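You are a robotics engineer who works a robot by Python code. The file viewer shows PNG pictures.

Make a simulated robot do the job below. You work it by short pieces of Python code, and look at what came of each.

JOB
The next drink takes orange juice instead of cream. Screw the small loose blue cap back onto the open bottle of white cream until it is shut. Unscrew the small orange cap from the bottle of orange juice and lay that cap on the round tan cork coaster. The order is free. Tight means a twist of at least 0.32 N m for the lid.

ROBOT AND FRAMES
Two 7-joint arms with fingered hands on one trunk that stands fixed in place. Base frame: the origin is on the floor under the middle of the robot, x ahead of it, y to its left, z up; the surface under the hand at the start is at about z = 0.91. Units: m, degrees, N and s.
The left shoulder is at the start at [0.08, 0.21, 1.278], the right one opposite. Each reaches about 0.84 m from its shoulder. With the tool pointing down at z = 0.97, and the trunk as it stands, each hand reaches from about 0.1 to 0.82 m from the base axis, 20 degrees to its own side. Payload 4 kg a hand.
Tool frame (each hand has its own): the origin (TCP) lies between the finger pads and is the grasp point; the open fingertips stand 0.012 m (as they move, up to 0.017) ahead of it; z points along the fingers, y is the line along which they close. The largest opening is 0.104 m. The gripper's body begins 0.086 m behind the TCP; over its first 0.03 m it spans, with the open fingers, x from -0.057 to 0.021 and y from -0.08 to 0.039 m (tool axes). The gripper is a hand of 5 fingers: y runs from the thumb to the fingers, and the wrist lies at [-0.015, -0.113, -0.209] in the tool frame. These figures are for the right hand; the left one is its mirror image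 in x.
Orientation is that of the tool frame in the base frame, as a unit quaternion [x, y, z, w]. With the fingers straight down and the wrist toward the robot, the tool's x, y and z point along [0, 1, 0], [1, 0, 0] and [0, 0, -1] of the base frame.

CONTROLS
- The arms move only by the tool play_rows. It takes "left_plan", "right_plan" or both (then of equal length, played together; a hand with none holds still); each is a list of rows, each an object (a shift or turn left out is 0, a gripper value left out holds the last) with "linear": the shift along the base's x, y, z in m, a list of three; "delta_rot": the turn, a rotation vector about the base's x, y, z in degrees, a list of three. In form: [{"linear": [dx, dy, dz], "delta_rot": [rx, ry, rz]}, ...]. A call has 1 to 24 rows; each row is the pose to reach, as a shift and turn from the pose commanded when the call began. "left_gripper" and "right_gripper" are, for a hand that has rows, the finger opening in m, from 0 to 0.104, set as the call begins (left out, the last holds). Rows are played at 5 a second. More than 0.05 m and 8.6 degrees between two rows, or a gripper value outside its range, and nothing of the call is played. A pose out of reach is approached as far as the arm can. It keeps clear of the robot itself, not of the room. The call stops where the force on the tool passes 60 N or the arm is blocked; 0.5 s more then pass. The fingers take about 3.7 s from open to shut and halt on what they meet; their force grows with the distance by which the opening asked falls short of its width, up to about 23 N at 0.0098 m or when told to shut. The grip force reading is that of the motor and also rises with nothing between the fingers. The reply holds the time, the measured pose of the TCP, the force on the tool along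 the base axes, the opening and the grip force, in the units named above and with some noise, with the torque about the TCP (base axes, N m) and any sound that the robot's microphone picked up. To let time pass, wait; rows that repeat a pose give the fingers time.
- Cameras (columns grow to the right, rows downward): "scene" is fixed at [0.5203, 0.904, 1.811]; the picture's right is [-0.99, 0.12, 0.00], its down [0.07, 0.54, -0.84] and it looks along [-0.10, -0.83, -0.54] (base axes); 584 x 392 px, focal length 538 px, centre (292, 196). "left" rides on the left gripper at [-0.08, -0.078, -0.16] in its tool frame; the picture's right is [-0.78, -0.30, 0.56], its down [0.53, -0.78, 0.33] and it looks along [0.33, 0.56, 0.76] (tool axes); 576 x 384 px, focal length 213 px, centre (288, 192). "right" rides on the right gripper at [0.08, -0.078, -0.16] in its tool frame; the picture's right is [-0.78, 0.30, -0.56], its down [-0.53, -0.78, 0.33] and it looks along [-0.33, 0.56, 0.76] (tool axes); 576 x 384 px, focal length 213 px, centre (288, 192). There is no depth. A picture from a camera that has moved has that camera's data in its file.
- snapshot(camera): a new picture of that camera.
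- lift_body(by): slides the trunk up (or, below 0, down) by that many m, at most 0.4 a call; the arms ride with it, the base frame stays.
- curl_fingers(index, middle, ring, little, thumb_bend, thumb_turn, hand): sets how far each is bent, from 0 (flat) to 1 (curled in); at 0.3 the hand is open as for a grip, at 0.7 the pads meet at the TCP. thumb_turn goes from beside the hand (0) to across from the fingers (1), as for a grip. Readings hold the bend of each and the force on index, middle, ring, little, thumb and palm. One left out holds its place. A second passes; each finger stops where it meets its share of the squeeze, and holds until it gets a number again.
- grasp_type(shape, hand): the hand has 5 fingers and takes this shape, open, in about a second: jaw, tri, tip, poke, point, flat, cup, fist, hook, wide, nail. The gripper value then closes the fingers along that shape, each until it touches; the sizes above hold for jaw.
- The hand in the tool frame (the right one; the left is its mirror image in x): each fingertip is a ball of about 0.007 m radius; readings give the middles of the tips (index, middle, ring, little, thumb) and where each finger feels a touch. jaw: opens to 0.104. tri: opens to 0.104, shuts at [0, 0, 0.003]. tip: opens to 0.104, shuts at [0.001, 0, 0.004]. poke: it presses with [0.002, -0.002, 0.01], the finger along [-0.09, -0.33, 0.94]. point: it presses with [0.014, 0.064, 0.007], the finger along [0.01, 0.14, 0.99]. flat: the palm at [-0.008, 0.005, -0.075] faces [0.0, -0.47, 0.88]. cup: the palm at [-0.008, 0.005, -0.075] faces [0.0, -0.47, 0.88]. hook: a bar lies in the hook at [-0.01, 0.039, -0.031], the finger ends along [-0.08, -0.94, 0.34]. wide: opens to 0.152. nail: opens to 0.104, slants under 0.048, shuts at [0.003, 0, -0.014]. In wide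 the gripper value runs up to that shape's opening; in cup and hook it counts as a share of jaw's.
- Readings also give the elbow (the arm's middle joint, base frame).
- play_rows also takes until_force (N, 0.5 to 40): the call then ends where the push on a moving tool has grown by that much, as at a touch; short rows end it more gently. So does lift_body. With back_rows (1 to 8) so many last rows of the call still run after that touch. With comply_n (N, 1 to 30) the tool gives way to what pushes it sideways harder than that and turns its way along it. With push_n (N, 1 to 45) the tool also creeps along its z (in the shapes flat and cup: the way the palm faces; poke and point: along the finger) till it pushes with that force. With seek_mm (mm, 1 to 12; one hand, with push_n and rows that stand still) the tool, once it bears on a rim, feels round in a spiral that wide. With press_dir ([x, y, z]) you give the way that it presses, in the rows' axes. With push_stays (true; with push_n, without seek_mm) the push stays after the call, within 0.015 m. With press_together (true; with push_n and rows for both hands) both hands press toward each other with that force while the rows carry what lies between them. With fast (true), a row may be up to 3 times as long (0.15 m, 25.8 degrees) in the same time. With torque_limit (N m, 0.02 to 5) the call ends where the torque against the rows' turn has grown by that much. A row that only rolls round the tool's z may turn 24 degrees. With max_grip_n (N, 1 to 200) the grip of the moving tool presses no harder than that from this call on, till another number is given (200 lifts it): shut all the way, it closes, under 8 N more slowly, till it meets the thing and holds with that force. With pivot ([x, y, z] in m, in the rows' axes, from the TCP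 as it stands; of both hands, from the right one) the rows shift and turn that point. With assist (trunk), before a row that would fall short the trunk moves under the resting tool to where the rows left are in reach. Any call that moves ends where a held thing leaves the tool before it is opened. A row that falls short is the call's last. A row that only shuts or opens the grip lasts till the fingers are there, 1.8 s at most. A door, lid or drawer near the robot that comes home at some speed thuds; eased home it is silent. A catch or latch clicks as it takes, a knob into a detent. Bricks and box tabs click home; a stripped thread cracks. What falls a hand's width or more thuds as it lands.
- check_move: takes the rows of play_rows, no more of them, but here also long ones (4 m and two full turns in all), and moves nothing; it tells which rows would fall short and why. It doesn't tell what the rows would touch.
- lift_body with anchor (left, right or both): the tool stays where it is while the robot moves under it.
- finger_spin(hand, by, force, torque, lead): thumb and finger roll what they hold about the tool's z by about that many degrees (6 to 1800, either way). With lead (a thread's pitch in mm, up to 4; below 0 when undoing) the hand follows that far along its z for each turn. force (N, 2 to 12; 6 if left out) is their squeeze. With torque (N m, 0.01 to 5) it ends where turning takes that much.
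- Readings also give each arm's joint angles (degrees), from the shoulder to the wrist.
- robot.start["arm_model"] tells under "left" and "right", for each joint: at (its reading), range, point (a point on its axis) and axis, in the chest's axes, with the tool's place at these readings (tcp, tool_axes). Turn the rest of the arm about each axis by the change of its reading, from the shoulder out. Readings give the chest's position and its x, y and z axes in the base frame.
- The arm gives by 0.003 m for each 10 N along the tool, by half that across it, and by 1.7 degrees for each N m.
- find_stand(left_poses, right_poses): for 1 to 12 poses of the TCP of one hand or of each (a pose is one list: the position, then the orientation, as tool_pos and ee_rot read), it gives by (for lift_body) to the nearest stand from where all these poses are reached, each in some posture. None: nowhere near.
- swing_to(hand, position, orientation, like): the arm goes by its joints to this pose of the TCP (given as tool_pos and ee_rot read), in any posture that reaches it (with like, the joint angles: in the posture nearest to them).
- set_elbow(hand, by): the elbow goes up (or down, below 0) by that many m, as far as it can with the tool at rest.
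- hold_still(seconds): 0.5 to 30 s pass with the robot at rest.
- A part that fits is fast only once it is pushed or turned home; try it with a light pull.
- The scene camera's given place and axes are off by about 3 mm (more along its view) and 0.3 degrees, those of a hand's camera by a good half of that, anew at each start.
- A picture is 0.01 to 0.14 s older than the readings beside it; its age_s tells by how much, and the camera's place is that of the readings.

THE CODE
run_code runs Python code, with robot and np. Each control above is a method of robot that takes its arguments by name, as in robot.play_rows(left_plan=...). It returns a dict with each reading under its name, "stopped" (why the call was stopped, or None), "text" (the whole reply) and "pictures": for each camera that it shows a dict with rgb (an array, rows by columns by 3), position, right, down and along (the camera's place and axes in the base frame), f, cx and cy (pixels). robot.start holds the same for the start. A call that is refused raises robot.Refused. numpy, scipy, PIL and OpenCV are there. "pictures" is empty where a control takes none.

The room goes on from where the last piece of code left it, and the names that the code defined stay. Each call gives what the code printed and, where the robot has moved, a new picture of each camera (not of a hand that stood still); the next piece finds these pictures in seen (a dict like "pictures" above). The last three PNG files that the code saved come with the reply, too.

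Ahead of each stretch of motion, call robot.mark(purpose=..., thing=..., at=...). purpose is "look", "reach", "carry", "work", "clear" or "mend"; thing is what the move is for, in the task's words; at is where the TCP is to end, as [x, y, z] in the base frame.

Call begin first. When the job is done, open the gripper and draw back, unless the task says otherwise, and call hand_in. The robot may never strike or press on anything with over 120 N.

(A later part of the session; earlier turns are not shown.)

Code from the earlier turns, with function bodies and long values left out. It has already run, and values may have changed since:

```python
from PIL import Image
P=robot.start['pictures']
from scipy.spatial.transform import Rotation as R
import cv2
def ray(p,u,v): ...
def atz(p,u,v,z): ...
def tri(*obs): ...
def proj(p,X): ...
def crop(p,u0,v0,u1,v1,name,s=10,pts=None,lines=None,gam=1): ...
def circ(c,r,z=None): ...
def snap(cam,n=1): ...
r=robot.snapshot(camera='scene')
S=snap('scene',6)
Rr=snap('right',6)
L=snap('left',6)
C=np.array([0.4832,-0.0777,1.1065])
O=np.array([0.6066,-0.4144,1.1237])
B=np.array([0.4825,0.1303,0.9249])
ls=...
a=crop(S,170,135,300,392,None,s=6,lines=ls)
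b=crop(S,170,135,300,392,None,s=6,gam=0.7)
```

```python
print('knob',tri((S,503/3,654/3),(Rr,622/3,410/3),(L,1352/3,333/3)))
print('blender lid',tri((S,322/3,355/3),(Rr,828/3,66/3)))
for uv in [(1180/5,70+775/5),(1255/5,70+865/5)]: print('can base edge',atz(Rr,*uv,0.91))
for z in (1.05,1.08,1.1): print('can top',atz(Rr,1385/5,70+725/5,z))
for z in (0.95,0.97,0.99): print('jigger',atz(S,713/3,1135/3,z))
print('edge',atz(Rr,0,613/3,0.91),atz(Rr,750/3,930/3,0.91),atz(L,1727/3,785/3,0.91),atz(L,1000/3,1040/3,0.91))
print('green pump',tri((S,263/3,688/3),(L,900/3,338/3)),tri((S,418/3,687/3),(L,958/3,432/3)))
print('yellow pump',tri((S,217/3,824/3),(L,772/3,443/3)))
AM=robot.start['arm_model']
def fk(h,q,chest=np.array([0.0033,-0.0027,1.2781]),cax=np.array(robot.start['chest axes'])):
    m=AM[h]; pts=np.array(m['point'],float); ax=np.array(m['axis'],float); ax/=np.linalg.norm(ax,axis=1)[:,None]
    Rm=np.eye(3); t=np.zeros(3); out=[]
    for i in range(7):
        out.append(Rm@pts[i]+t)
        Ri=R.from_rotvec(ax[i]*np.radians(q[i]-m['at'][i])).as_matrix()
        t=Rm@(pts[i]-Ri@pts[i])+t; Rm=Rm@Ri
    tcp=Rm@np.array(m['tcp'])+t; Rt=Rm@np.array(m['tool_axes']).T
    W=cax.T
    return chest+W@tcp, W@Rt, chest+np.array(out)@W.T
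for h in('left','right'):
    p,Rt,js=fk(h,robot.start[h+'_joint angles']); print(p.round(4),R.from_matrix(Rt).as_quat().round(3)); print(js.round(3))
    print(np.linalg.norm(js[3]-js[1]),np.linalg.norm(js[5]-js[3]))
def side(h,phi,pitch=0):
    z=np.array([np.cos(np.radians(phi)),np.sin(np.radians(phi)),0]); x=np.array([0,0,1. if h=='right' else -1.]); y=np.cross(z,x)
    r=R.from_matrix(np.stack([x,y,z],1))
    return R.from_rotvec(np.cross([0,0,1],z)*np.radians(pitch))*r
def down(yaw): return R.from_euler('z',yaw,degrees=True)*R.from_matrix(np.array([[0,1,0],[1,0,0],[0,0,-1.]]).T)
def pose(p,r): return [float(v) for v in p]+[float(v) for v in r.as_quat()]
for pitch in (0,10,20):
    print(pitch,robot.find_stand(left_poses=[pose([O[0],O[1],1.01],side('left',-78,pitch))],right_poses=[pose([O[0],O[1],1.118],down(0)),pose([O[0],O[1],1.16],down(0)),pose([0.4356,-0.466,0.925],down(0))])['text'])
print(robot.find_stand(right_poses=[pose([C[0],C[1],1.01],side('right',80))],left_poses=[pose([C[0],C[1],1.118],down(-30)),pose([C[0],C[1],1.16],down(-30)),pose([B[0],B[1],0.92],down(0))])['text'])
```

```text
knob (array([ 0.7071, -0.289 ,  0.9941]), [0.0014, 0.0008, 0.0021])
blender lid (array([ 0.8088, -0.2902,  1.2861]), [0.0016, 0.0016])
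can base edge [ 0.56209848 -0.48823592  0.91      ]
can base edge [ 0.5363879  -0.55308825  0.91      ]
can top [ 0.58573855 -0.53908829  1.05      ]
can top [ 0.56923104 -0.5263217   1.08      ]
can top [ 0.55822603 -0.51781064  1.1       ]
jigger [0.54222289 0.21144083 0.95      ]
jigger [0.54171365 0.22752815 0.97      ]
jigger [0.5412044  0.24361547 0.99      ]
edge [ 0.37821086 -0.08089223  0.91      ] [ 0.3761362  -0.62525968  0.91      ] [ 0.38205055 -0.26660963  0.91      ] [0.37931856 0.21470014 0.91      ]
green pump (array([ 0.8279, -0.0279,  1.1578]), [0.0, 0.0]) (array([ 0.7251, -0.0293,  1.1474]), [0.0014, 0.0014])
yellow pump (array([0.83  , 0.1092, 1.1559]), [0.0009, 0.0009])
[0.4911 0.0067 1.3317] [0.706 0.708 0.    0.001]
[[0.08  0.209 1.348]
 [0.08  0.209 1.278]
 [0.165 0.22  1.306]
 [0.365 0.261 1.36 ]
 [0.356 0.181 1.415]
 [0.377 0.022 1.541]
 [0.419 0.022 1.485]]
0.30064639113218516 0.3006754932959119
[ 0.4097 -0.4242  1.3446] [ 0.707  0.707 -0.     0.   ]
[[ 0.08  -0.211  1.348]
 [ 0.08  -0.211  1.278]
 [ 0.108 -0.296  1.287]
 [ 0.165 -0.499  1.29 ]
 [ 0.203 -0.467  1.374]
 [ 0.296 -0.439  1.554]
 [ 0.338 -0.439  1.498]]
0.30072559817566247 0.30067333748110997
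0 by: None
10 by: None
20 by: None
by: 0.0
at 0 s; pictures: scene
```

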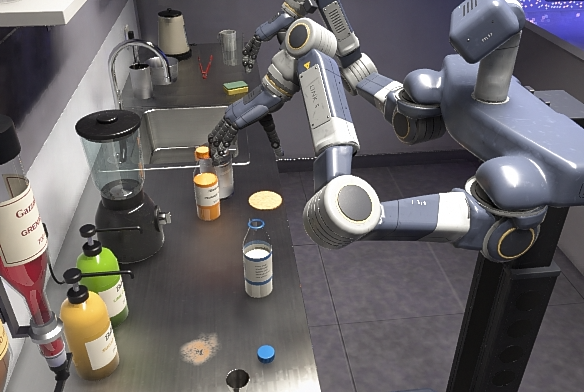

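```python
import time
t=time.time()
print(robot.find_stand(right_poses=[pose([O[0],O[1],1.118],down(0)),pose([O[0],O[1],1.16],down(0)),pose([0.4356,-0.466,0.925],down(0))])['text'])
for back in (0,0.01,0.02,0.03,0.05,0.08):
    p=np.array([O[0],O[1],1.01])-back*np.array([0.645,-0.764,0])
    print(back,[(phi,pitch,robot.find_stand(left_poses=[pose(p,side('left',phi,pitch))])['text']) for phi in(-70,-80) for pitch in (0,10)])
print(time.time()-t)
```

```text
by: 0.0
0 [(-70, 0, 'by: None'), (-70, 10, 'by: None'), (-80, 0, 'by: None'), (-80, 10, 'by: None')]
0.01 [(-70, 0, 'by: None'), (-70, 10, 'by: None'), (-80, 0, 'by: None'), (-80, 10, 'by: None')]
0.02 [(-70, 0, 'by: -0.3'), (-70, 10, 'by: -0.2'), (-80, 0, 'by: -0.3'), (-80, 10, 'by: -0.2')]
0.03 [(-70, 0, 'by: -0.3'), (-70, 10, 'by: -0.2'), (-80, 0, 'by: -0.3'), (-80, 10, 'by: -0.2')]
0.05 [(-70, 0, 'by: -0.3'), (-70, 10, 'by: -0.2'), (-80, 0, 'by: -0.3'), (-80, 10, 'by: -0.2')]
0.08 [(-70, 0, 'by: -0.3'), (-70, 10, 'by: -0.2'), (-80, 0, 'by: -0.3'), (-80, 10, 'by: -0.2')]
3.2044076919555664
at 0 s; pictures: scene
```

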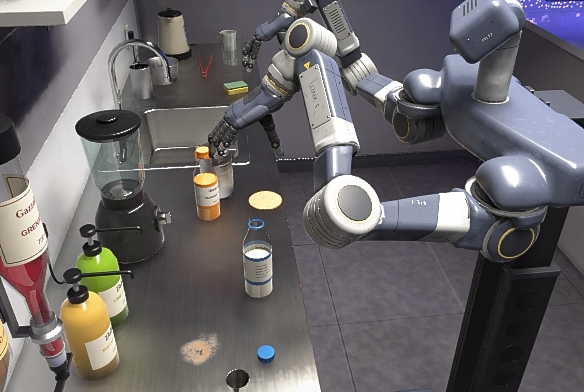

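```python
st=robot.start
cmd={h:(np.array(st[h+'_tool_pos']),R.from_quat(st[h+'_ee_rot'])) for h in('left','right')}
def row(h,p,r):
    p0,r0=cmd[h]
    return {'linear':[float(v) for v in (np.array(p)-p0)],'delta_rot':[float(v) for v in np.degrees((r*r0.inv()).as_rotvec())]}
for back,phi,pitch in[(0,-78,0),(0,-78,10),(0,-78,20),(0.01,-78,10),(0.03,-78,10),(0.08,-78,10),(0.08,-78,20),(0.15,-78,20)]:
    p=np.array([O[0],O[1],1.015])-back*np.array([0.645,-0.764,0])
    r=robot.check_move(left_plan=[row('left',[0.5,-0.2,1.15],side('left',phi,pitch)),row('left',p,side('left',phi,pitch))])
    print(back,phi,pitch,r['text'])
print(r)
```

```text
0 -78 0 left hand would fall short: row 2 (row 2: joint 7 at its end (1 is at the shoulder); short by 0.114 m and 0.0 degrees; the last pose is in reach with the trunk moved by -0.15 m; with assist the robot looks for a place from which the rows are in reach)
left fingertips at the last pose, as now bent (base frame): [[0.662, -0.403, 1.022], [0.663, -0.404, 1.005], [0.663, -0.4, 0.988], [0.656, -0.382, 0.973], [0.547, -0.427, 1.016]]
0 -78 10 left hand would fall short: row 2 (row 2: joint 7 at its end (1 is at the shoulder); short by 0.054 m and 0.0 degrees; the last pose is in reach with the trunk moved by -0.1 m; with assist the robot looks for a place from which the rows are in reach)
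left fingertips at the last pose, as now bent (base frame): [[0.662, -0.404, 1.021], [0.663, -0.402, 1.004], [0.662, -0.395, 0.988], [0.655, -0.375, 0.977], [0.547, -0.427, 1.015]]
0 -78 20 left hand would fall short: row 2 (row 2: joint 7 at its end (1 is at the shoulder); short by 0.021 m and 0.0 degrees; the last pose is in reach with the trunk moved by -0.1 m; with assist the robot looks for a place from which the rows are in reach)
left fingertips at the last pose, as now bent (base frame): [[0.662, -0.405, 1.02], [0.662, -0.4, 1.004], [0.661, -0.39, 0.989], [0.654, -0.368, 0.982], [0.547, -0.427, 1.015]]
0.01 -78 10 left hand would fall short: row 2 (row 2: joint 7 at its end (1 is at the shoulder); short by 0.049 m and 0.0 degrees; the last pose is in reach with the trunk moved by -0.05 m; with assist the robot looks for a place from which the rows are in reach)
left fingertips at the last pose, as now bent (base frame): [[0.656, -0.396, 1.021], [0.656, -0.394, 1.004], [0.656, -0.387, 0.988], [0.649, -0.367, 0.977], [0.541, -0.419, 1.015]]
0.03 -78 10 left hand would fall short: row 2 (row 2: joint 7 at its end (1 is at the shoulder); short by 0.029 m and 0.0 degrees; another posture of the arm reaches the last pose; with assist the robot looks for a place from which the rows are in reach)
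left fingertips at the last pose, as now bent (base frame): [[0.643, -0.381, 1.021], [0.644, -0.379, 1.004], [0.643, -0.372, 0.988], [0.636, -0.352, 0.977], [0.528, -0.404, 1.015]]
0.08 -78 10 every row is in reach
left fingertips at the last pose, as now bent (base frame): [[0.611, -0.343, 1.021], [0.611, -0.341, 1.004], [0.611, -0.334, 0.988], [0.603, -0.314, 0.977], [0.496, -0.365, 1.015]]
0.08 -78 20 every row is in reach
left fingertips at the last pose, as now bent (base frame): [[0.611, -0.344, 1.02], [0.611, -0.339, 1.004], [0.61, -0.329, 0.989], [0.602, -0.307, 0.982], [0.496, -0.365, 1.015]]
0.15 -78 20 every row is in reach
left fingertips at the last pose, as now bent (base frame): [[0.566, -0.29, 1.02], [0.566, -0.285, 1.004], [0.565, -0.276, 0.989], [0.557, -0.254, 0.982], [0.451, -0.312, 1.015]]
{'stopped': None, 'text': 'every row is in reach\nleft fingertips at the last pose, as now bent (base frame): [[0.566, -0.29, 1.02], [0.566, -0.285, 1.004], [0.565, -0.276, 0.989], [0.557, -0.254, 0.982], [0.451, -0.312, 1.015]]', 'every row is in reach': '', 'left fingertips at the last pose, as now bent (base frame)': [[0.566, -0.29, 1.02], [0.566, -0.285, 1.004], [0.565, -0.276, 0.989], [0.557, -0.254, 0.982], [0.451, -0.312, 1.015]], 'pictures': {}}
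at 0 s; pictures: scene
```

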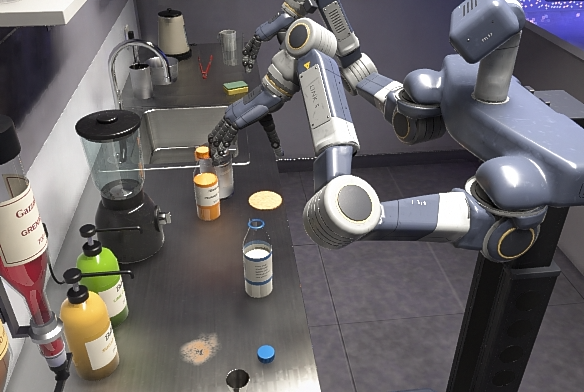

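```python
from scipy.spatial.transform import Slerp
from scipy.ndimage import gaussian_filter1d
from scipy.optimize import least_squares
last=dict(robot.start)
def upd(r,show=True,hands=('left','right')):
    global last
    last={**last,**r}
    if show:
        print('t',r.get('clock'),'stopped',r['stopped'])
        for h in hands:
            print(' ',h,{k[len(h)+1:]:v for k,v in r.items() if k.startswith(h+'_')})
        print('  ',{k:v for k,v in r.items() if not k.startswith(('left_','right_')) and k not in('text','pictures','clock','stopped','chest axes')})
    return r
def meas(h): return np.array(last[h+'_tool_pos']),R.from_quat(last[h+'_ee_rot'])
def sync(*hs):
    for h in hs: cmd[h]=meas(h)
def dense(h,wps,smooth=0.08,start=None):
    p0,r0=start or cmd[h]
    ps=np.array([p0]+[np.array(w[0],float) for w in wps]); rs=R.concatenate([r0]+[w[1] for w in wps])
    seg=np.array([max(np.linalg.norm(ps[i+1]-ps[i])/0.05,np.degrees((rs[i+1]*rs[i].inv()).magnitude())/8.6,1e-3) for i in range(len(wps))])
    s=np.r_[0,np.cumsum(seg)]; u=np.linspace(0,s[-1],401)
    Pp=np.stack([np.interp(u,s,ps[:,k]) for k in range(3)],1); Q=Slerp(s,rs)(u).as_quat()
    for i in range(1,len(Q)):
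        if Q[i]@Q[i-1]<0: Q[i]*=-1
    if len(wps)>1 and smooth:
        def sm(A):
            E=np.vstack([2*A[0]-A[:0:-1],A,2*A[-1]-A[-2::-1]]); return gaussian_filter1d(E,smooth*400,axis=0)[400:801]
        Pp=sm(Pp);Q=sm(Q)
    return Pp,Q,s[-1]
def prof(n,ramp=2):
    v=np.array([min(1,(i+1)/(ramp+1),(n-i)/(ramp+1)) for i in range(n)]); return np.cumsum(v)/v.sum()
def plan(speed=0.8,n=None,smooth=0.08,hold=0,ramp=2,**w):
    D={h:dense(h,w[h],smooth) for h in w}
    if n is None: n=int(np.ceil(max(d[2] for d in D.values())/speed))+ramp
    f=prof(n,ramp); out={}
    for h,(Pp,Q,_) in D.items():
        idx=f*400; g=np.arange(401)
        rows=[row(h,[np.interp(i,g,Pp[:,k]) for k in range(3)],R.from_quat([np.interp(i,g,Q[:,k]) for k in range(4)])) for i in idx]
        out[h+'_plan']=rows+[rows[-1]]*hold
    return out
def play(pl,show=True,**kw):
    r=robot.play_rows(**pl,**kw); upd(r,show)
    for k,rows in pl.items():
        h=k[:-5]
        if r['stopped'] or 'push_n' in kw or 'comply_n' in kw: sync(h)
        else:
            cmd[h]=(cmd[h][0]+np.array(rows[-1].get('linear',[0,0,0])),R.from_rotvec(np.radians(rows[-1].get('delta_rot',[0,0,0])))*cmd[h][1])
            m=meas(h); print('  err',h,(m[0]-cmd[h][0]).round(4),np.degrees((m[1]*cmd[h][1].inv()).as_rotvec()).round(2))
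    return r
def ik(h,p,r,q0,dz=0,w=1e-3):
    rg=np.array(AM[h]['range']); ch=np.array([0.0033,-0.0027,1.2781+dz]); q0=np.clip(q0,rg[:,0]+.01,rg[:,1]-.01)
    def f(q):
        a,b,_=fk(h,q,ch); return np.r_[(a-p)*10,(R.from_matrix(b)*r.inv()).as_rotvec()*2,w*np.radians(q-q0)]
    s=least_squares(f,q0,bounds=(rg[:,0],rg[:,1])); return s.x,np.linalg.norm(s.fun[:6]),fk(h,s.x,ch)[2]
for phi,pitch in[(80,10),(90,10),(100,10),(90,15)]:
    Rg=side('right',phi,pitch); G=np.array([C[0],C[1],1.01]); pre=G-0.085*Rg.apply([0,0,1])
    pl=plan(left=[([B[0],B[1],0.985],down(-40))],right=[(pre-0.06*Rg.apply([0,0,1])+[0,0,0.03],side('right',phi,pitch+8)),(pre,Rg)])
    print(phi,pitch,len(pl['left_plan']),robot.check_move(**pl)['text'])
    q=np.array(last['right_joint angles'])
    for rw in pl['right_plan']:
        q,e,js=ik('right',cmd['right'][0]+rw['linear'],R.from_rotvec(np.radians(rw['delta_rot']))*cmd['right'][1],q)
    print(q.round(0),round(e,4),js[3].round(3),js[5].round(3))
```

```text
80 10 15 every row is in reach
left fingertips at the last pose, as now bent (base frame): [[0.521, 0.091, 0.983], [0.533, 0.103, 0.982], [0.545, 0.115, 0.986], [0.552, 0.129, 1.005], [0.435, 0.17, 0.984]]
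right fingertips at the last pose, as now bent (base frame): [[0.527, -0.165, 1.031], [0.527, -0.167, 1.014], [0.526, -0.174, 0.998], [0.52, -0.194, 0.986], [0.411, -0.146, 1.025]]
[ 67.   1. -38.  99.  79. -73.   6.] 0.0 [ 0.064 -0.205  0.978] [ 0.321 -0.346  1.046]
90 10 15 every row is in reach
left fingertips at the last pose, as now bent (base frame): [[0.521, 0.091, 0.983], [0.533, 0.103, 0.982], [0.545, 0.115, 0.986], [0.552, 0.129, 1.005], [0.435, 0.17, 0.984]]
right fingertips at the last pose, as now bent (base frame): [[0.541, -0.156, 1.031], [0.542, -0.158, 1.014], [0.542, -0.165, 0.998], [0.54, -0.186, 0.986], [0.424, -0.158, 1.025]]
[ 59.  13. -37.  88.  88. -76.   5.] 0.0 [ 0.096 -0.262  0.982] [ 0.37  -0.37   1.046]
100 10 15 every row is in reach
left fingertips at the last pose, as now bent (base frame): [[0.521, 0.091, 0.983], [0.533, 0.103, 0.982], [0.545, 0.115, 0.986], [0.552, 0.129, 1.005], [0.435, 0.17, 0.984]]
right fingertips at the last pose, as now bent (base frame): [[0.554, -0.145, 1.031], [0.556, -0.146, 1.014], [0.557, -0.153, 0.998], [0.559, -0.174, 0.986], [0.439, -0.167, 1.025]]
[ 51.  24. -35.  76.  95. -81.   1.] 0.0 [ 0.138 -0.302  0.997] [ 0.422 -0.385  1.046]
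90 15 14 every row is in reach
left fingertips at the last pose, as now bent (base frame): [[0.521, 0.091, 0.983], [0.533, 0.103, 0.982], [0.545, 0.115, 0.986], [0.552, 0.129, 1.005], [0.435, 0.17, 0.984]]
right fingertips at the last pose, as now bent (base frame): [[0.541, -0.154, 1.037], [0.542, -0.157, 1.021], [0.542, -0.166, 1.005], [0.54, -0.188, 0.996], [0.424, -0.156, 1.032]]
[ 60.  14. -38.  92.  83. -76.   8.] 0.0 [ 0.099 -0.269  0.984] [ 0.37  -0.366  1.072]
at 0 s; pictures: scene
```

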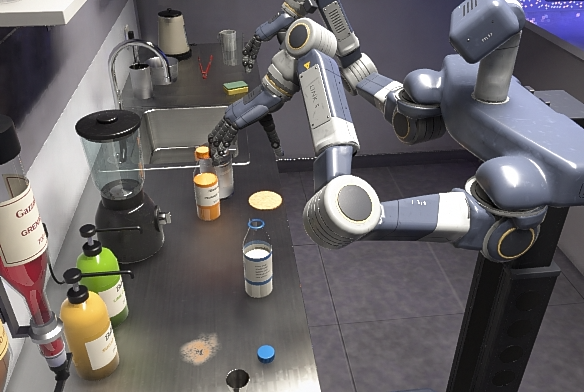

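```python
RgC=side('right',80,10); G=np.array([C[0],C[1],1.012]); preC=G-0.075*RgC.apply([0,0,1])
robot.mark(purpose='reach',thing='small loose blue cap (left hand) and bottle of white cream (right hand)',at=[float(B[0]),float(B[1]),0.927])
upd(robot.grasp_type(shape='tip',hand='left'),hands=('left',))
upd(robot.grasp_type(shape='tri',hand='right'),hands=('right',))
pl=plan(left=[([B[0],B[1]-0.01,1.09],down(-30)),([B[0],B[1],0.975],down(-40))],right=[(preC-0.07*RgC.apply([0,0,1])+[0,0,0.03],side('right',80,18)),(preC,RgC)])
print(robot.check_move(**pl)['text'])
r=play(pl,left_gripper=0.058,right_gripper=0.104)
print(r['text'])
```

```text
t 0.9 stopped None
  left {'tool_pos': [0.4945, 0.0051, 1.3291], 'ee_rot': [0.707, 0.707, -0.001, -0.001], 'ft_force': [-0.4, 0.7, 0.1], 'torque': [0.05, -0.01, -0.01], 'gripper_width': 0.103, 'grip_force': 0.0, 'shape': 'tip', 'bend': [0.31, 0.9, 0.93, 0.92, 0.3, 0.97], 'finger forces': [0.0, 0.0, 0.1, 0.1, 0.1, 0.1], 'fingertips': [[-0.0012, 0.0574, 0.0025], [0.0092, -0.0039, -0.0422], [0.0252, -0.0063, -0.0515], [0.0371, -0.0092, -0.0564], [0.0005, -0.0583, 0.0017]], 'joint angles': [7.2, 108.0, -53.5, 78.7, 62.7, -115.4, 59.8], 'elbow': [0.3643, 0.2627, 1.3632]}
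   {'trunk travel left (down, up)': [-0.653, 0.187], 'chest position': [0.0033, -0.0027, 1.2781]}
t 1.8 stopped None
  right {'tool_pos': [0.4117, -0.4256, 1.3433], 'ee_rot': [0.708, 0.707, 0.0, -0.002], 'ft_force': [0.4, 0.5, 0.2], 'torque': [-0.01, 0.0, 0.01], 'gripper_width': 0.1019, 'grip_force': 0.0, 'shape': 'tri', 'bend': [0.31, 0.3, 0.92, 0.92, 0.3, 0.97], 'finger forces': [0.0, 0.0, 0.0, 0.0, 0.0, 0.0], 'fingertips': [[0.0088, 0.0581, 0.0031], [-0.0095, 0.059, 0.0041], [-0.0246, -0.0083, -0.0497], [-0.0365, -0.0089, -0.0565], [0.0002, -0.0591, 0.002]], 'joint angles': [71.7, 95.6, -28.5, 84.1, 80.2, -115.4, 8.6], 'elbow': [0.1652, -0.4984, 1.2891]}
   {'trunk travel left (down, up)': [-0.653, 0.187], 'chest position': [0.0033, -0.0027, 1.2781]}
every row is in reach
left fingertips at the last pose, as now bent (base frame): [[0.524, 0.094, 0.974], [0.483, 0.142, 1.023], [0.491, 0.156, 1.031], [0.498, 0.166, 1.037], [0.435, 0.171, 0.974]]
right fingertips at the last pose, as now bent (base frame): [[0.528, -0.154, 1.034], [0.529, -0.157, 1.016], [0.453, -0.2, 1.009], [0.451, -0.208, 0.999], [0.413, -0.136, 1.025]]
t 6.0 stopped None
  left {'tool_pos': [0.481, 0.132, 0.9754], 'ee_rot': [0.905, 0.425, 0.001, 0.002], 'ft_force': [0.2, -0.4, 0.0], 'torque': [0.0, -0.02, 0.01], 'gripper_width': 0.0569, 'grip_force': 0.1, 'shape': 'tip', 'bend': [0.47, 0.93, 0.95, 0.96, 0.48, 1.0], 'finger forces': [0.0, 0.0, 0.1, 0.0, 0.0, 0.1], 'fingertips': [[-0.0004, 0.0358, 0.0044], [0.0093, -0.0036, -0.0472], [0.0252, -0.0066, -0.0557], [0.0367, -0.0078, -0.0628], [0.0001, -0.0369, 0.0037]], 'joint angles': [56.8, 60.3, -87.9, 105.3, 57.4, -62.1, 6.5], 'elbow': [0.2018, 0.4402, 1.1264]}
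  right {'tool_pos': [0.4699, -0.1487, 1.0257], 'ee_rot': [0.587, 0.491, 0.494, -0.413], 'ft_force': [0.0, 0.6, -0.8], 'torque': [-0.01, 0.0, -0.05], 'gripper_width': 0.1019, 'grip_force': 0.1, 'shape': 'tri', 'bend': [0.31, 0.3, 0.95, 0.96, 0.3, 0.97], 'finger forces': [0.1, 0.0, 0.0, 0.0, 0.0, 0.0], 'fingertips': [[0.0088, 0.0581, 0.0031], [-0.0095, 0.059, 0.0041], [-0.0249, -0.007, -0.0565], [-0.0362, -0.0081, -0.0623], [0.0, -0.0596, 0.0014]], 'joint angles': [80.8, -0.6, -52.8, 100.2, 78.0, -72.5, 6.9], 'elbow': [0.0629, -0.1976, 0.9742]}
   {"left joints allow a turn about the tool's z of": [180.0, -150.0], "right joints allow a turn about the tool's z of": [190.0, -160.0], 'trunk travel left (down, up)': [-0.653, 0.187], 'chest position': [0.0021, 0.0001, 1.2761]}
  err left [-0.0015  0.0017  0.0004] [-0.16 -0.2   0.31]
  err right [-0.0005  0.0017  0.0007] [ 0.15 -0.04 -0.19]
clock: 6.0
left_tool_pos: [0.481, 0.132, 0.9754]
left_ee_rot: [0.905, 0.425, 0.001, 0.002]
left_ft_force: [0.2, -0.4, 0.0]
left_torque: [0.0, -0.02, 0.01]
left_gripper_width: 0.0569
left_grip_force: 0.1
left_shape: tip
left_bend: [0.47, 0.93, 0.95, 0.96, 0.48, 1.0]
left_finger forces: [0.0, 0.0, 0.1, 0.0, 0.0, 0.1]
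left_fingertips: [[-0.0004, 0.0358, 0.0044], [0.0093, -0.0036, -0.0472], [0.0252, -0.0066, -0.0557], [0.0367, -0.0078, -0.0628], [0.0001, -0.0369, 0.0037]]
left_joint angles: [56.8, 60.3, -87.9, 105.3, 57.4, -62.1, 6.5]
left_elbow: [0.2018, 0.4402, 1.1264]
right_tool_pos: [0.4699, -0.1487, 1.0257]
right_ee_rot: [0.587, 0.491, 0.494, -0.413]
right_ft_force: [0.0, 0.6, -0.8]
right_torque: [-0.01, 0.0, -0.05]
right_gripper_width: 0.1019
right_grip_force: 0.1
right_shape: tri
right_bend: [0.31, 0.3, 0.95, 0.96, 0.3, 0.97]
right_finger forces: [0.1, 0.0, 0.0, 0.0, 0.0, 0.0]
right_fingertips: [[0.0088, 0.0581, 0.0031], [-0.0095, 0.059, 0.0041], [-0.0249, -0.007, -0.0565], [-0.0362, -0.0081, -0.0623], [0.0, -0.0596, 0.0014]]
right_joint angles: [80.8, -0.6, -52.8, 100.2, 78.0, -72.5, 6.9]
right_elbow: [0.0629, -0.1976, 0.9742]
left joints allow a turn about the tool's z of: [180.0, -150.0]
right joints allow a turn about the tool's z of: [190.0, -160.0]
trunk travel left (down, up): [-0.653, 0.187]
chest position: [0.0021, 0.0001, 1.2761]
chest axes: [[1.0, 0.0, -0.002], [0.0, 1.0, -0.0003], [0.002, 0.0003, 1.0]]
at 6 s; pictures: scene, right, left
```

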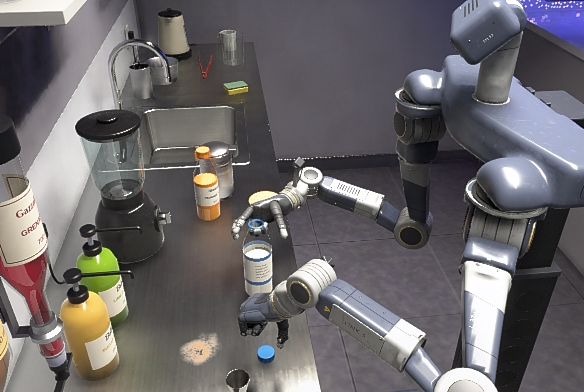

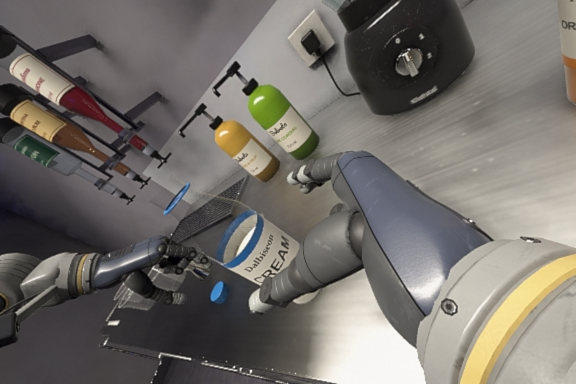

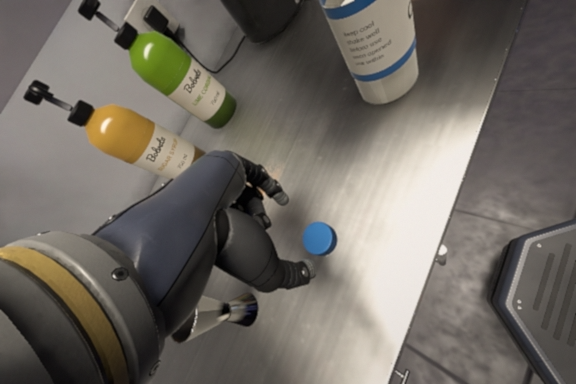

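```python
S1=snap('scene',4);R1=snap('right',6);L1=snap('left',6)
ls=[circ(C,0.018),circ(C,0.033,0.91),circ(C,0.033,1.03),circ(B,0.018),circ(B,0.018,0.91)]
crop(R1,140,130,370,330,'a.png',s=7,lines=ls)
crop(L1,220,140,360,300,'b.png',s=8,lines=ls)
crop(S1,180,130,340,392,'c.png',s=6,gam=0.8)
```

```text
at 6 s; pictures: a.png, b.png, c.png
```

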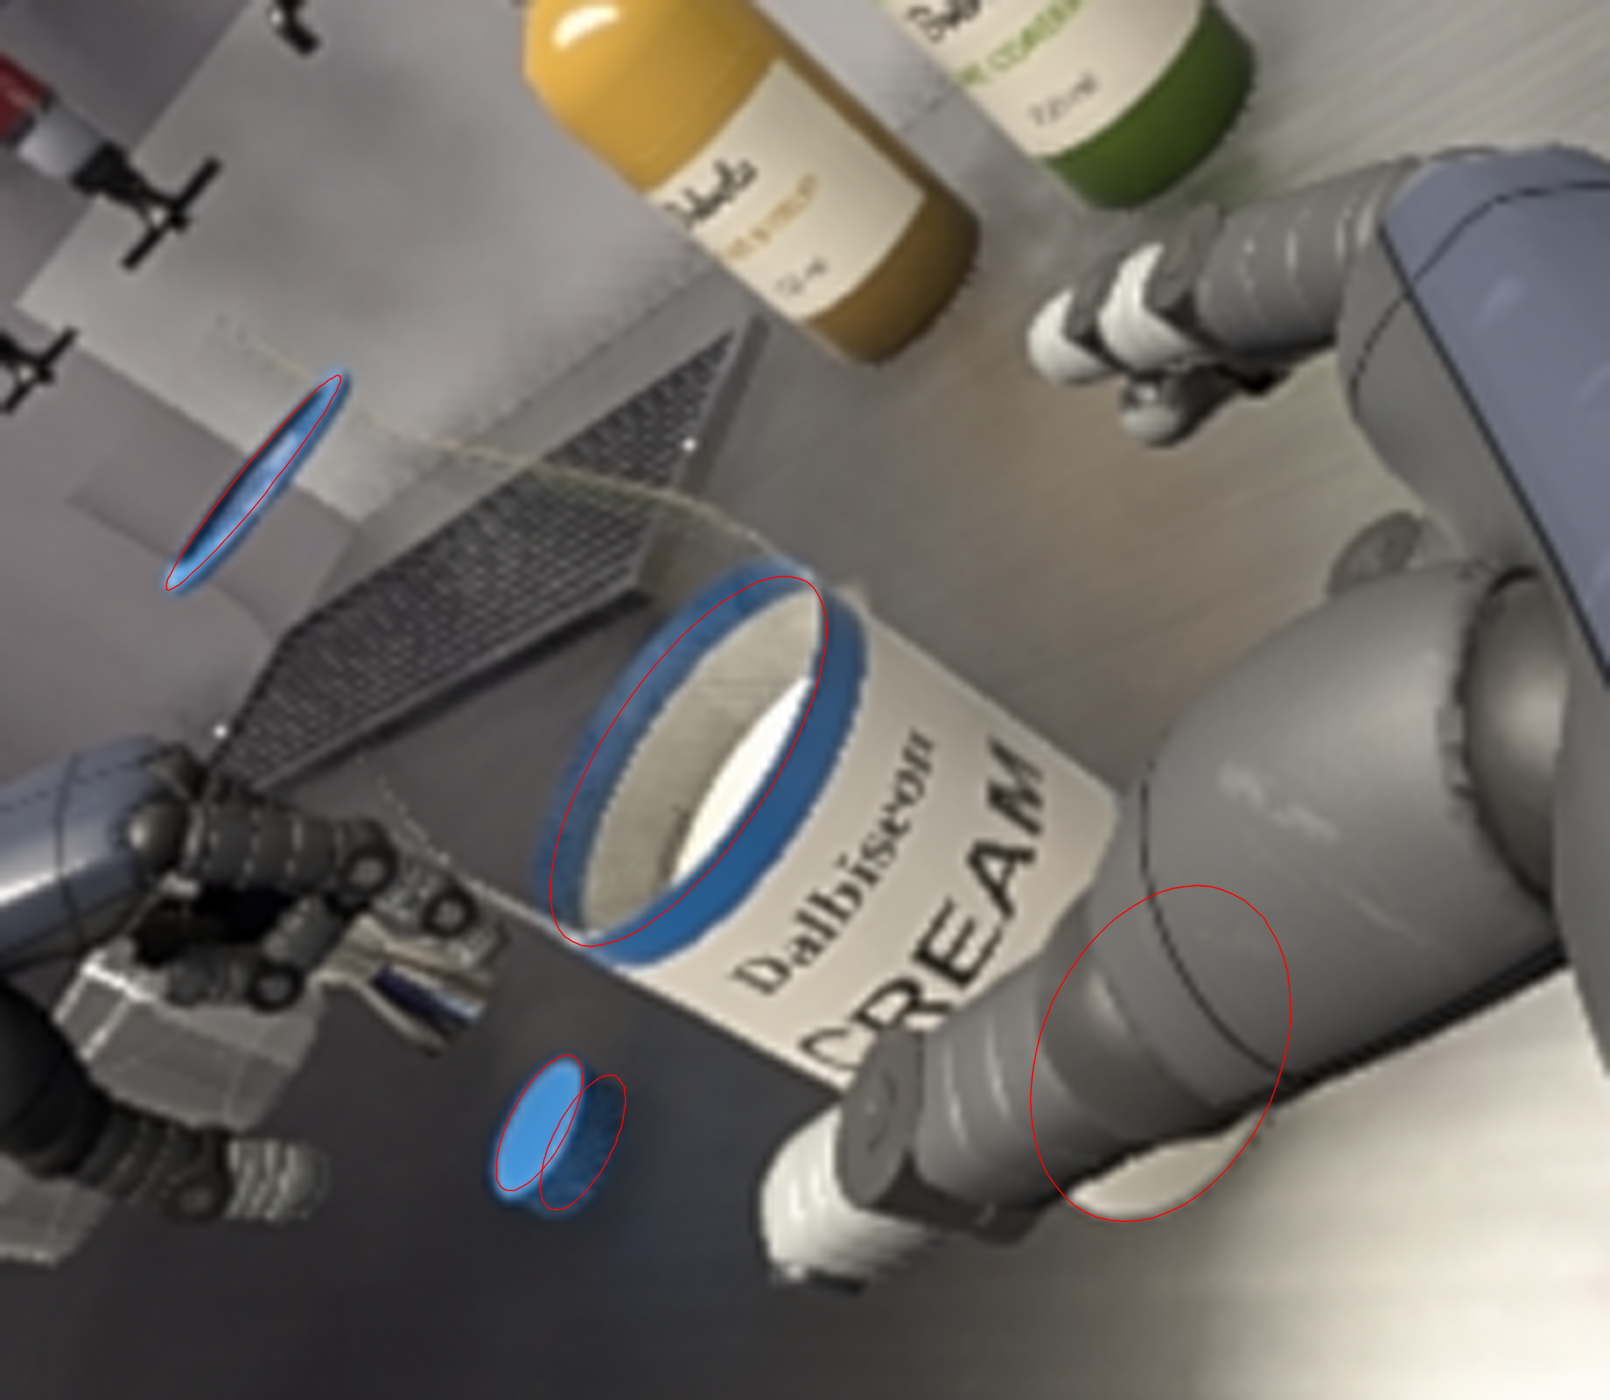

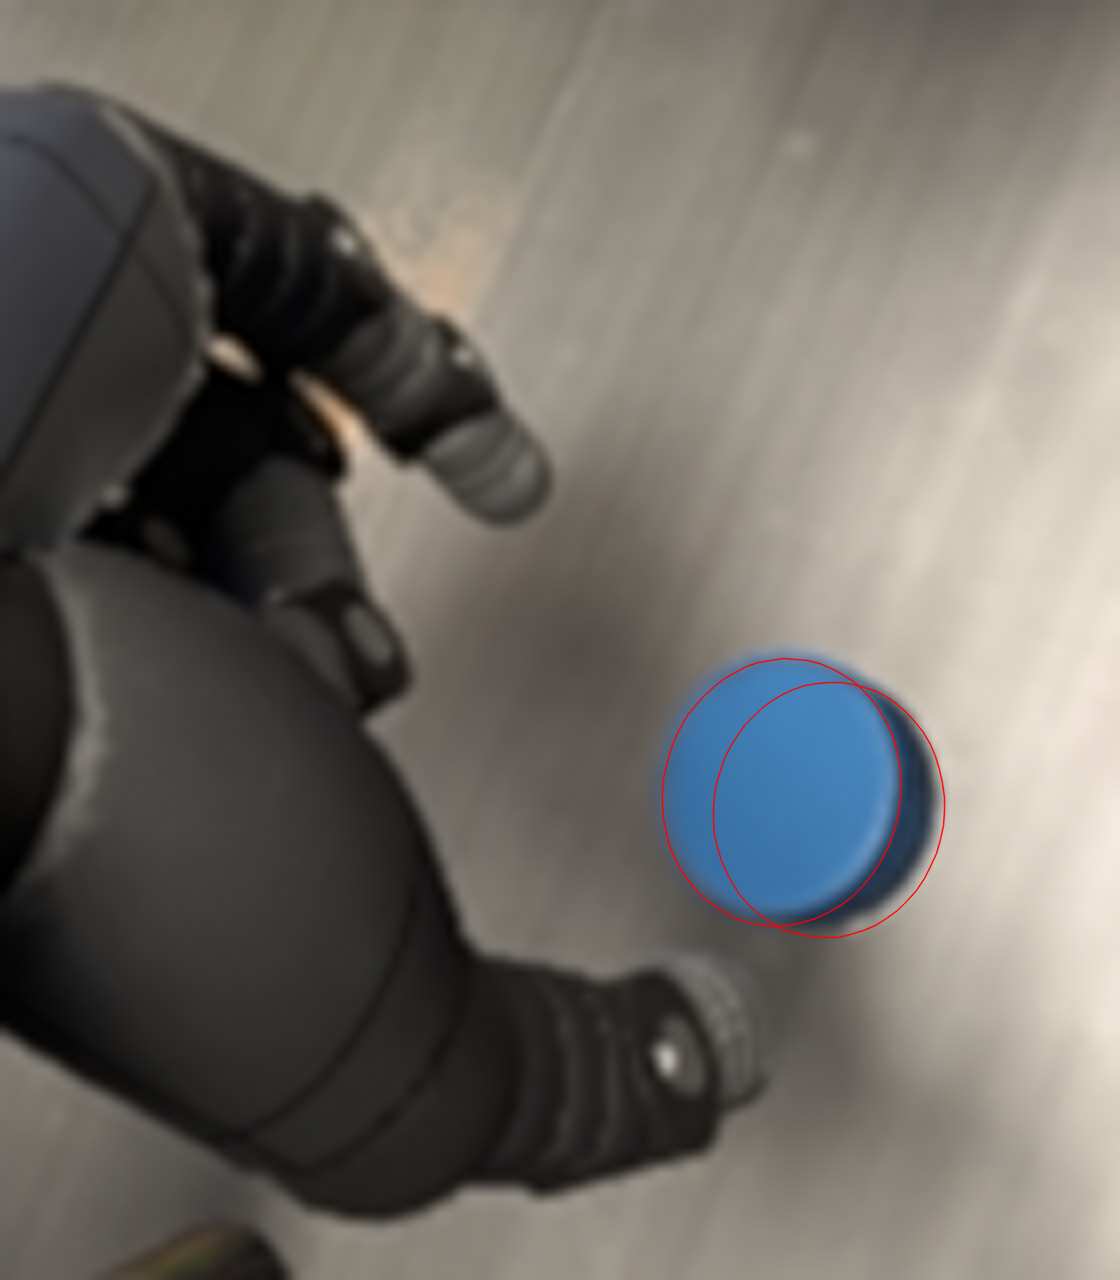

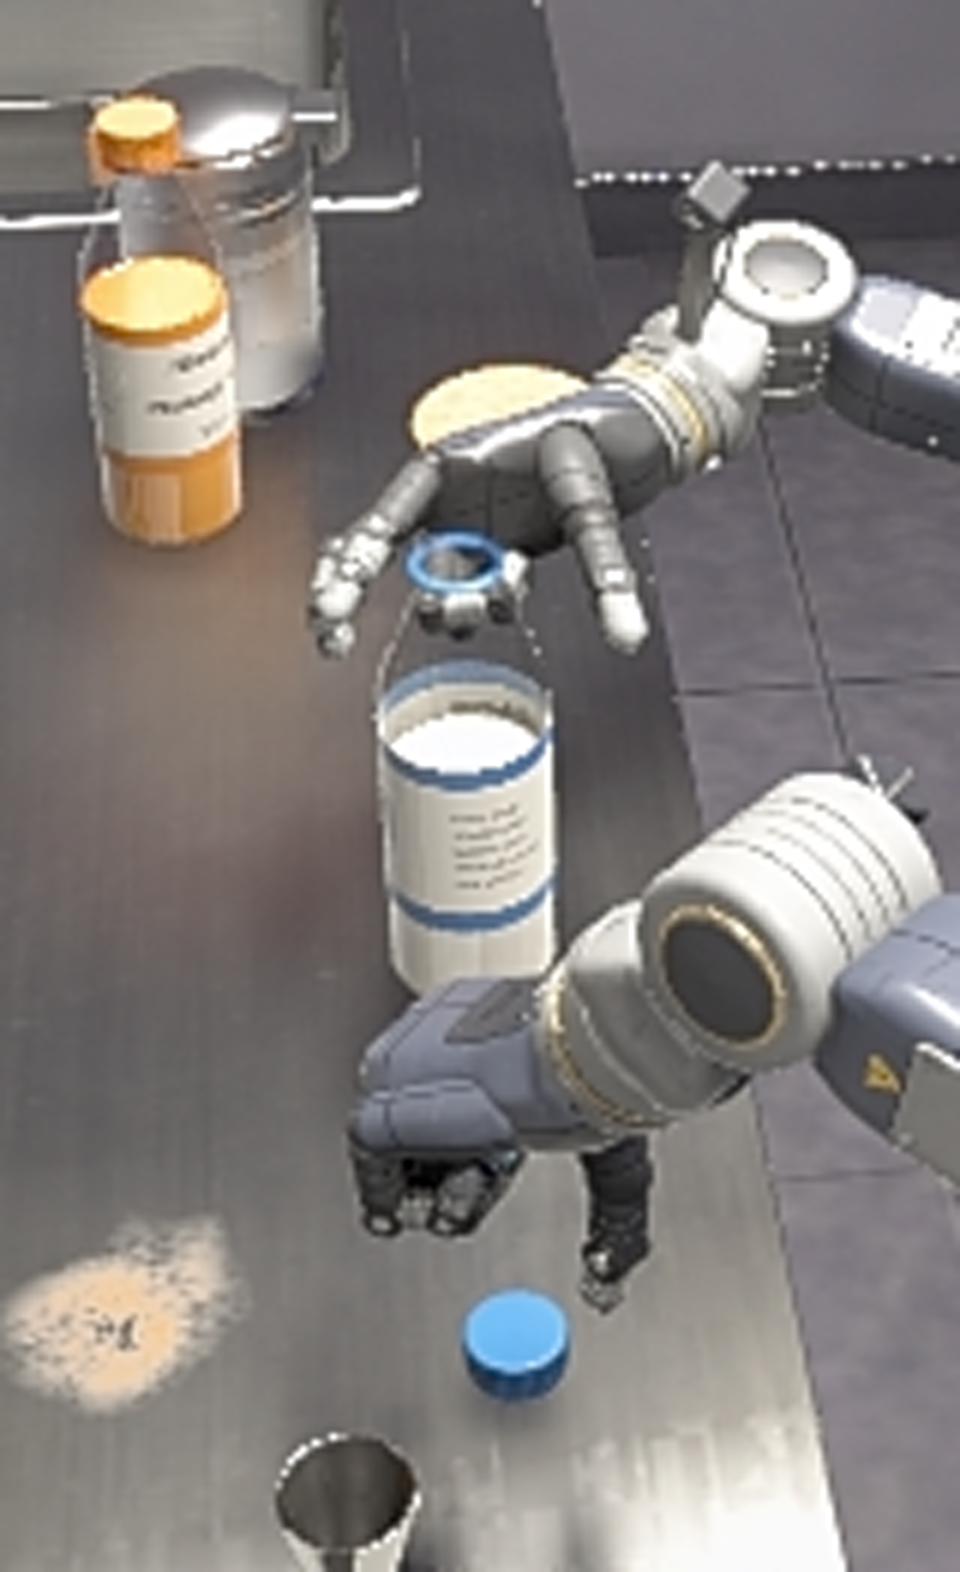

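```python
print(tri((L1,317.5,237.9),(R1,216.7,291.1)),tri((L1,317.5,237.9),(S,798/3,1055/3)),atz(L1,317.5,237.9,0.925))
ringR=(140+260/7,130+483/7)
print(tri((R1,*ringR),(L,320+955/10,210+293/10)),tri((R1,*ringR),(S,230+26.3,205+18.9)),tri((R1,*ringR),(S,230+26.3,205+18.9),(L,320+955/10,210+293/10)))
def axis_pt(p,u,v,c):
    o,d=ray(p,u,v); t=((np.array(c[:2])-o[:2])@d[:2])/(d[:2]@d[:2]); X=o+t*d; return round(X[2],4),round(np.linalg.norm(X[:2]-c[:2]),4)
print('mouth edge',axis_pt(R1,140+222/7,130+320/7,C),'neck foot',axis_pt(R1,140+390/7,130+435/7,C),'shoulder',axis_pt(R1,140+690/7,130+500/7,C),'body',axis_pt(R1,140+1100/7,130+778/7,C))
```

```text
(array([0.4812, 0.1294, 0.9256]), [0.0007, 0.0007]) (array([0.4819, 0.1297, 0.9246]), [0.0007, 0.0007]) [0.48235272 0.12941507 0.925     ]
(array([ 0.4843, -0.0772,  1.1056]), [0.0007, 0.0007]) (array([ 0.4821, -0.0787,  1.1055]), [0.0005, 0.0005]) (array([ 0.4833, -0.0775,  1.1059]), [0.0003, 0.0016, 0.0016])
mouth edge (np.float64(1.1226), np.float64(0.0153)) neck foot (np.float64(1.0961), np.float64(0.0151)) shoulder (np.float64(1.0549), np.float64(0.0326)) body (np.float64(0.9582), np.float64(0.0356))
at 6 s; pictures: none, as the robot has not moved
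```

```python
C=np.array([0.4835,-0.0775,1.1058]); B=np.array([0.482,0.1295,0.925])
sync('left','right')
G=np.array([C[0],C[1],1.014])+0.002*np.array([np.cos(np.radians(80)),np.sin(np.radians(80)),0])
robot.mark(purpose='reach',thing='small loose blue cap (left hand) and bottle of white cream (right hand)',at=[float(B[0]),float(B[1]),0.9235])
upd(robot.grasp_type(shape='jaw',hand='right'),hands=('right',))
pl=plan(n=6,left=[([B[0],B[1],0.9235],down(-40))],right=[(G,RgC)])
r=play(pl,left_gripper=0.048,right_gripper=0.086)
```

```text
t 7.0 stopped None
  right {'tool_pos': [0.47, -0.1486, 1.0256], 'ee_rot': [0.587, 0.491, 0.494, -0.413], 'ft_force': [-0.9, -0.6, 0.4], 'torque': [0.03, -0.03, 0.02], 'gripper_width': 0.1041, 'grip_force': 0.0, 'shape': 'jaw', 'bend': [0.3, 0.3, 0.37, 0.43, 0.3, 0.97], 'finger forces': [0.0, 0.1, 0.0, 0.1, 0.0, 0.0], 'fingertips': [[0.0055, 0.0586, 0.0034], [-0.0111, 0.0591, 0.0039], [-0.0276, 0.0504, 0.0017], [-0.043, 0.0459, -0.0135], [0.0, -0.0596, 0.0014]], 'joint angles': [80.8, -0.6, -52.8, 100.2, 78.0, -72.5, 6.9], 'elbow': [0.0629, -0.1976, 0.9742]}
   {'trunk travel left (down, up)': [-0.653, 0.187], 'chest position': [0.0022, 0.0001, 1.2761]}
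t 8.8 stopped None
  left {'tool_pos': [0.4818, 0.1301, 0.9239], 'ee_rot': [0.907, 0.421, -0.004, 0.001], 'ft_force': [-1.3, 0.0, 0.1], 'torque': [0.01, 0.02, 0.02], 'gripper_width': 0.047, 'grip_force': 0.0, 'shape': 'tip', 'bend': [0.51, 0.93, 0.95, 0.96, 0.52, 1.0], 'finger forces': [0.1, 0.0, 0.0, 0.0, 0.1, 0.1], 'fingertips': [[0.0001, 0.0311, 0.0041], [0.0093, -0.0036, -0.0472], [0.0252, -0.0066, -0.0557], [0.0367, -0.0078, -0.0628], [-0.0003, -0.0313, 0.0026]], 'joint angles': [57.7, 54.6, -93.1, 100.2, 53.3, -56.5, 2.7], 'elbow': [0.1932, 0.4285, 1.1063]}
  right {'tool_pos': [0.485, -0.0755, 1.0141], 'ee_rot': [0.586, 0.492, 0.493, -0.414], 'ft_force': [-0.6, -0.3, -0.1], 'torque': [0.0, 0.0, -0.02], 'gripper_width': 0.0851, 'grip_force': 0.0, 'shape': 'jaw', 'bend': [0.37, 0.37, 0.37, 0.37, 0.38, 0.98], 'finger forces': [0.0, 0.1, 0.1, 0.0, 0.1, 0.0], 'fingertips': [[0.0057, 0.0497, 0.0046], [-0.0109, 0.0501, 0.0032], [-0.0269, 0.0509, 0.0], [-0.0418, 0.0512, -0.016], [0.0002, -0.0518, 0.0029]], 'joint angles': [76.7, -6.5, -60.1, 100.0, 71.6, -61.5, 6.1], 'elbow': [0.0521, -0.1704, 0.9811]}
   {"left joints allow a turn about the tool's z of": [170.0, -100.0], "right joints allow a turn about the tool's z of": [170.0, -160.0], 'trunk travel left (down, up)': [-0.653, 0.187], 'chest position': [0.0015, 0.0006, 1.2778]}
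  err left [-0.0002  0.0006  0.0004] [-0.3   0.37 -0.2 ]
  err right [0.0012 0.     0.0001] [ 0.15 -0.02  0.04]
at 9 s; pictures: scene, right, left
```

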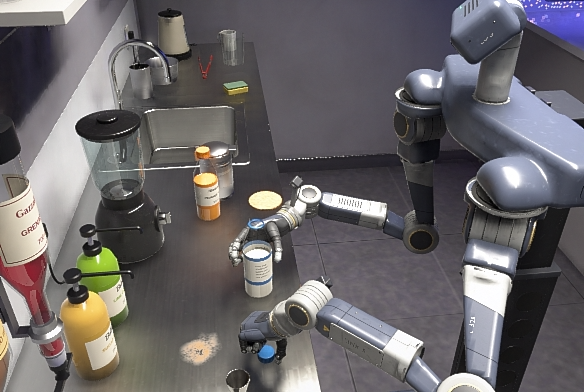

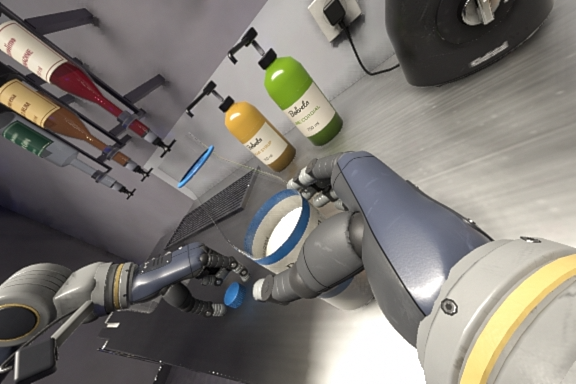

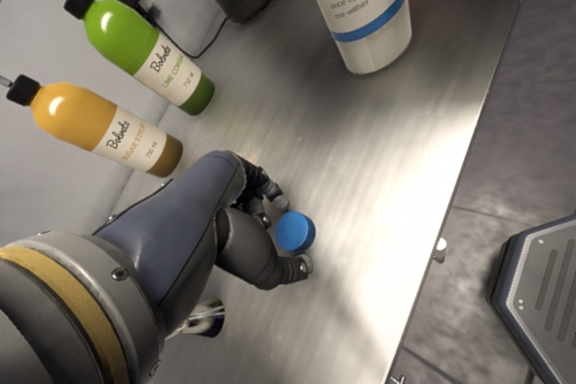

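```python
R2=snap('right',6);L2=snap('left',6)
def tips(h):
    p,r=meas(h); return p+r.apply(np.array(last[h+'_fingertips']))
ls=[circ(C,0.018),circ(C,0.034,0.91),circ(C,0.034,1.03),circ(B,0.018),circ(B,0.018,0.91),circ(C,0.015,1.122)]
crop(R2,150,110,390,330,'a.png',s=6,lines=ls,pts=list(tips('right'))+list(tips('left')))
crop(L2,230,170,340,300,'b.png',s=9,lines=ls,pts=tips('left'))
```

```text
at 9 s; pictures: a.png, b.png
```

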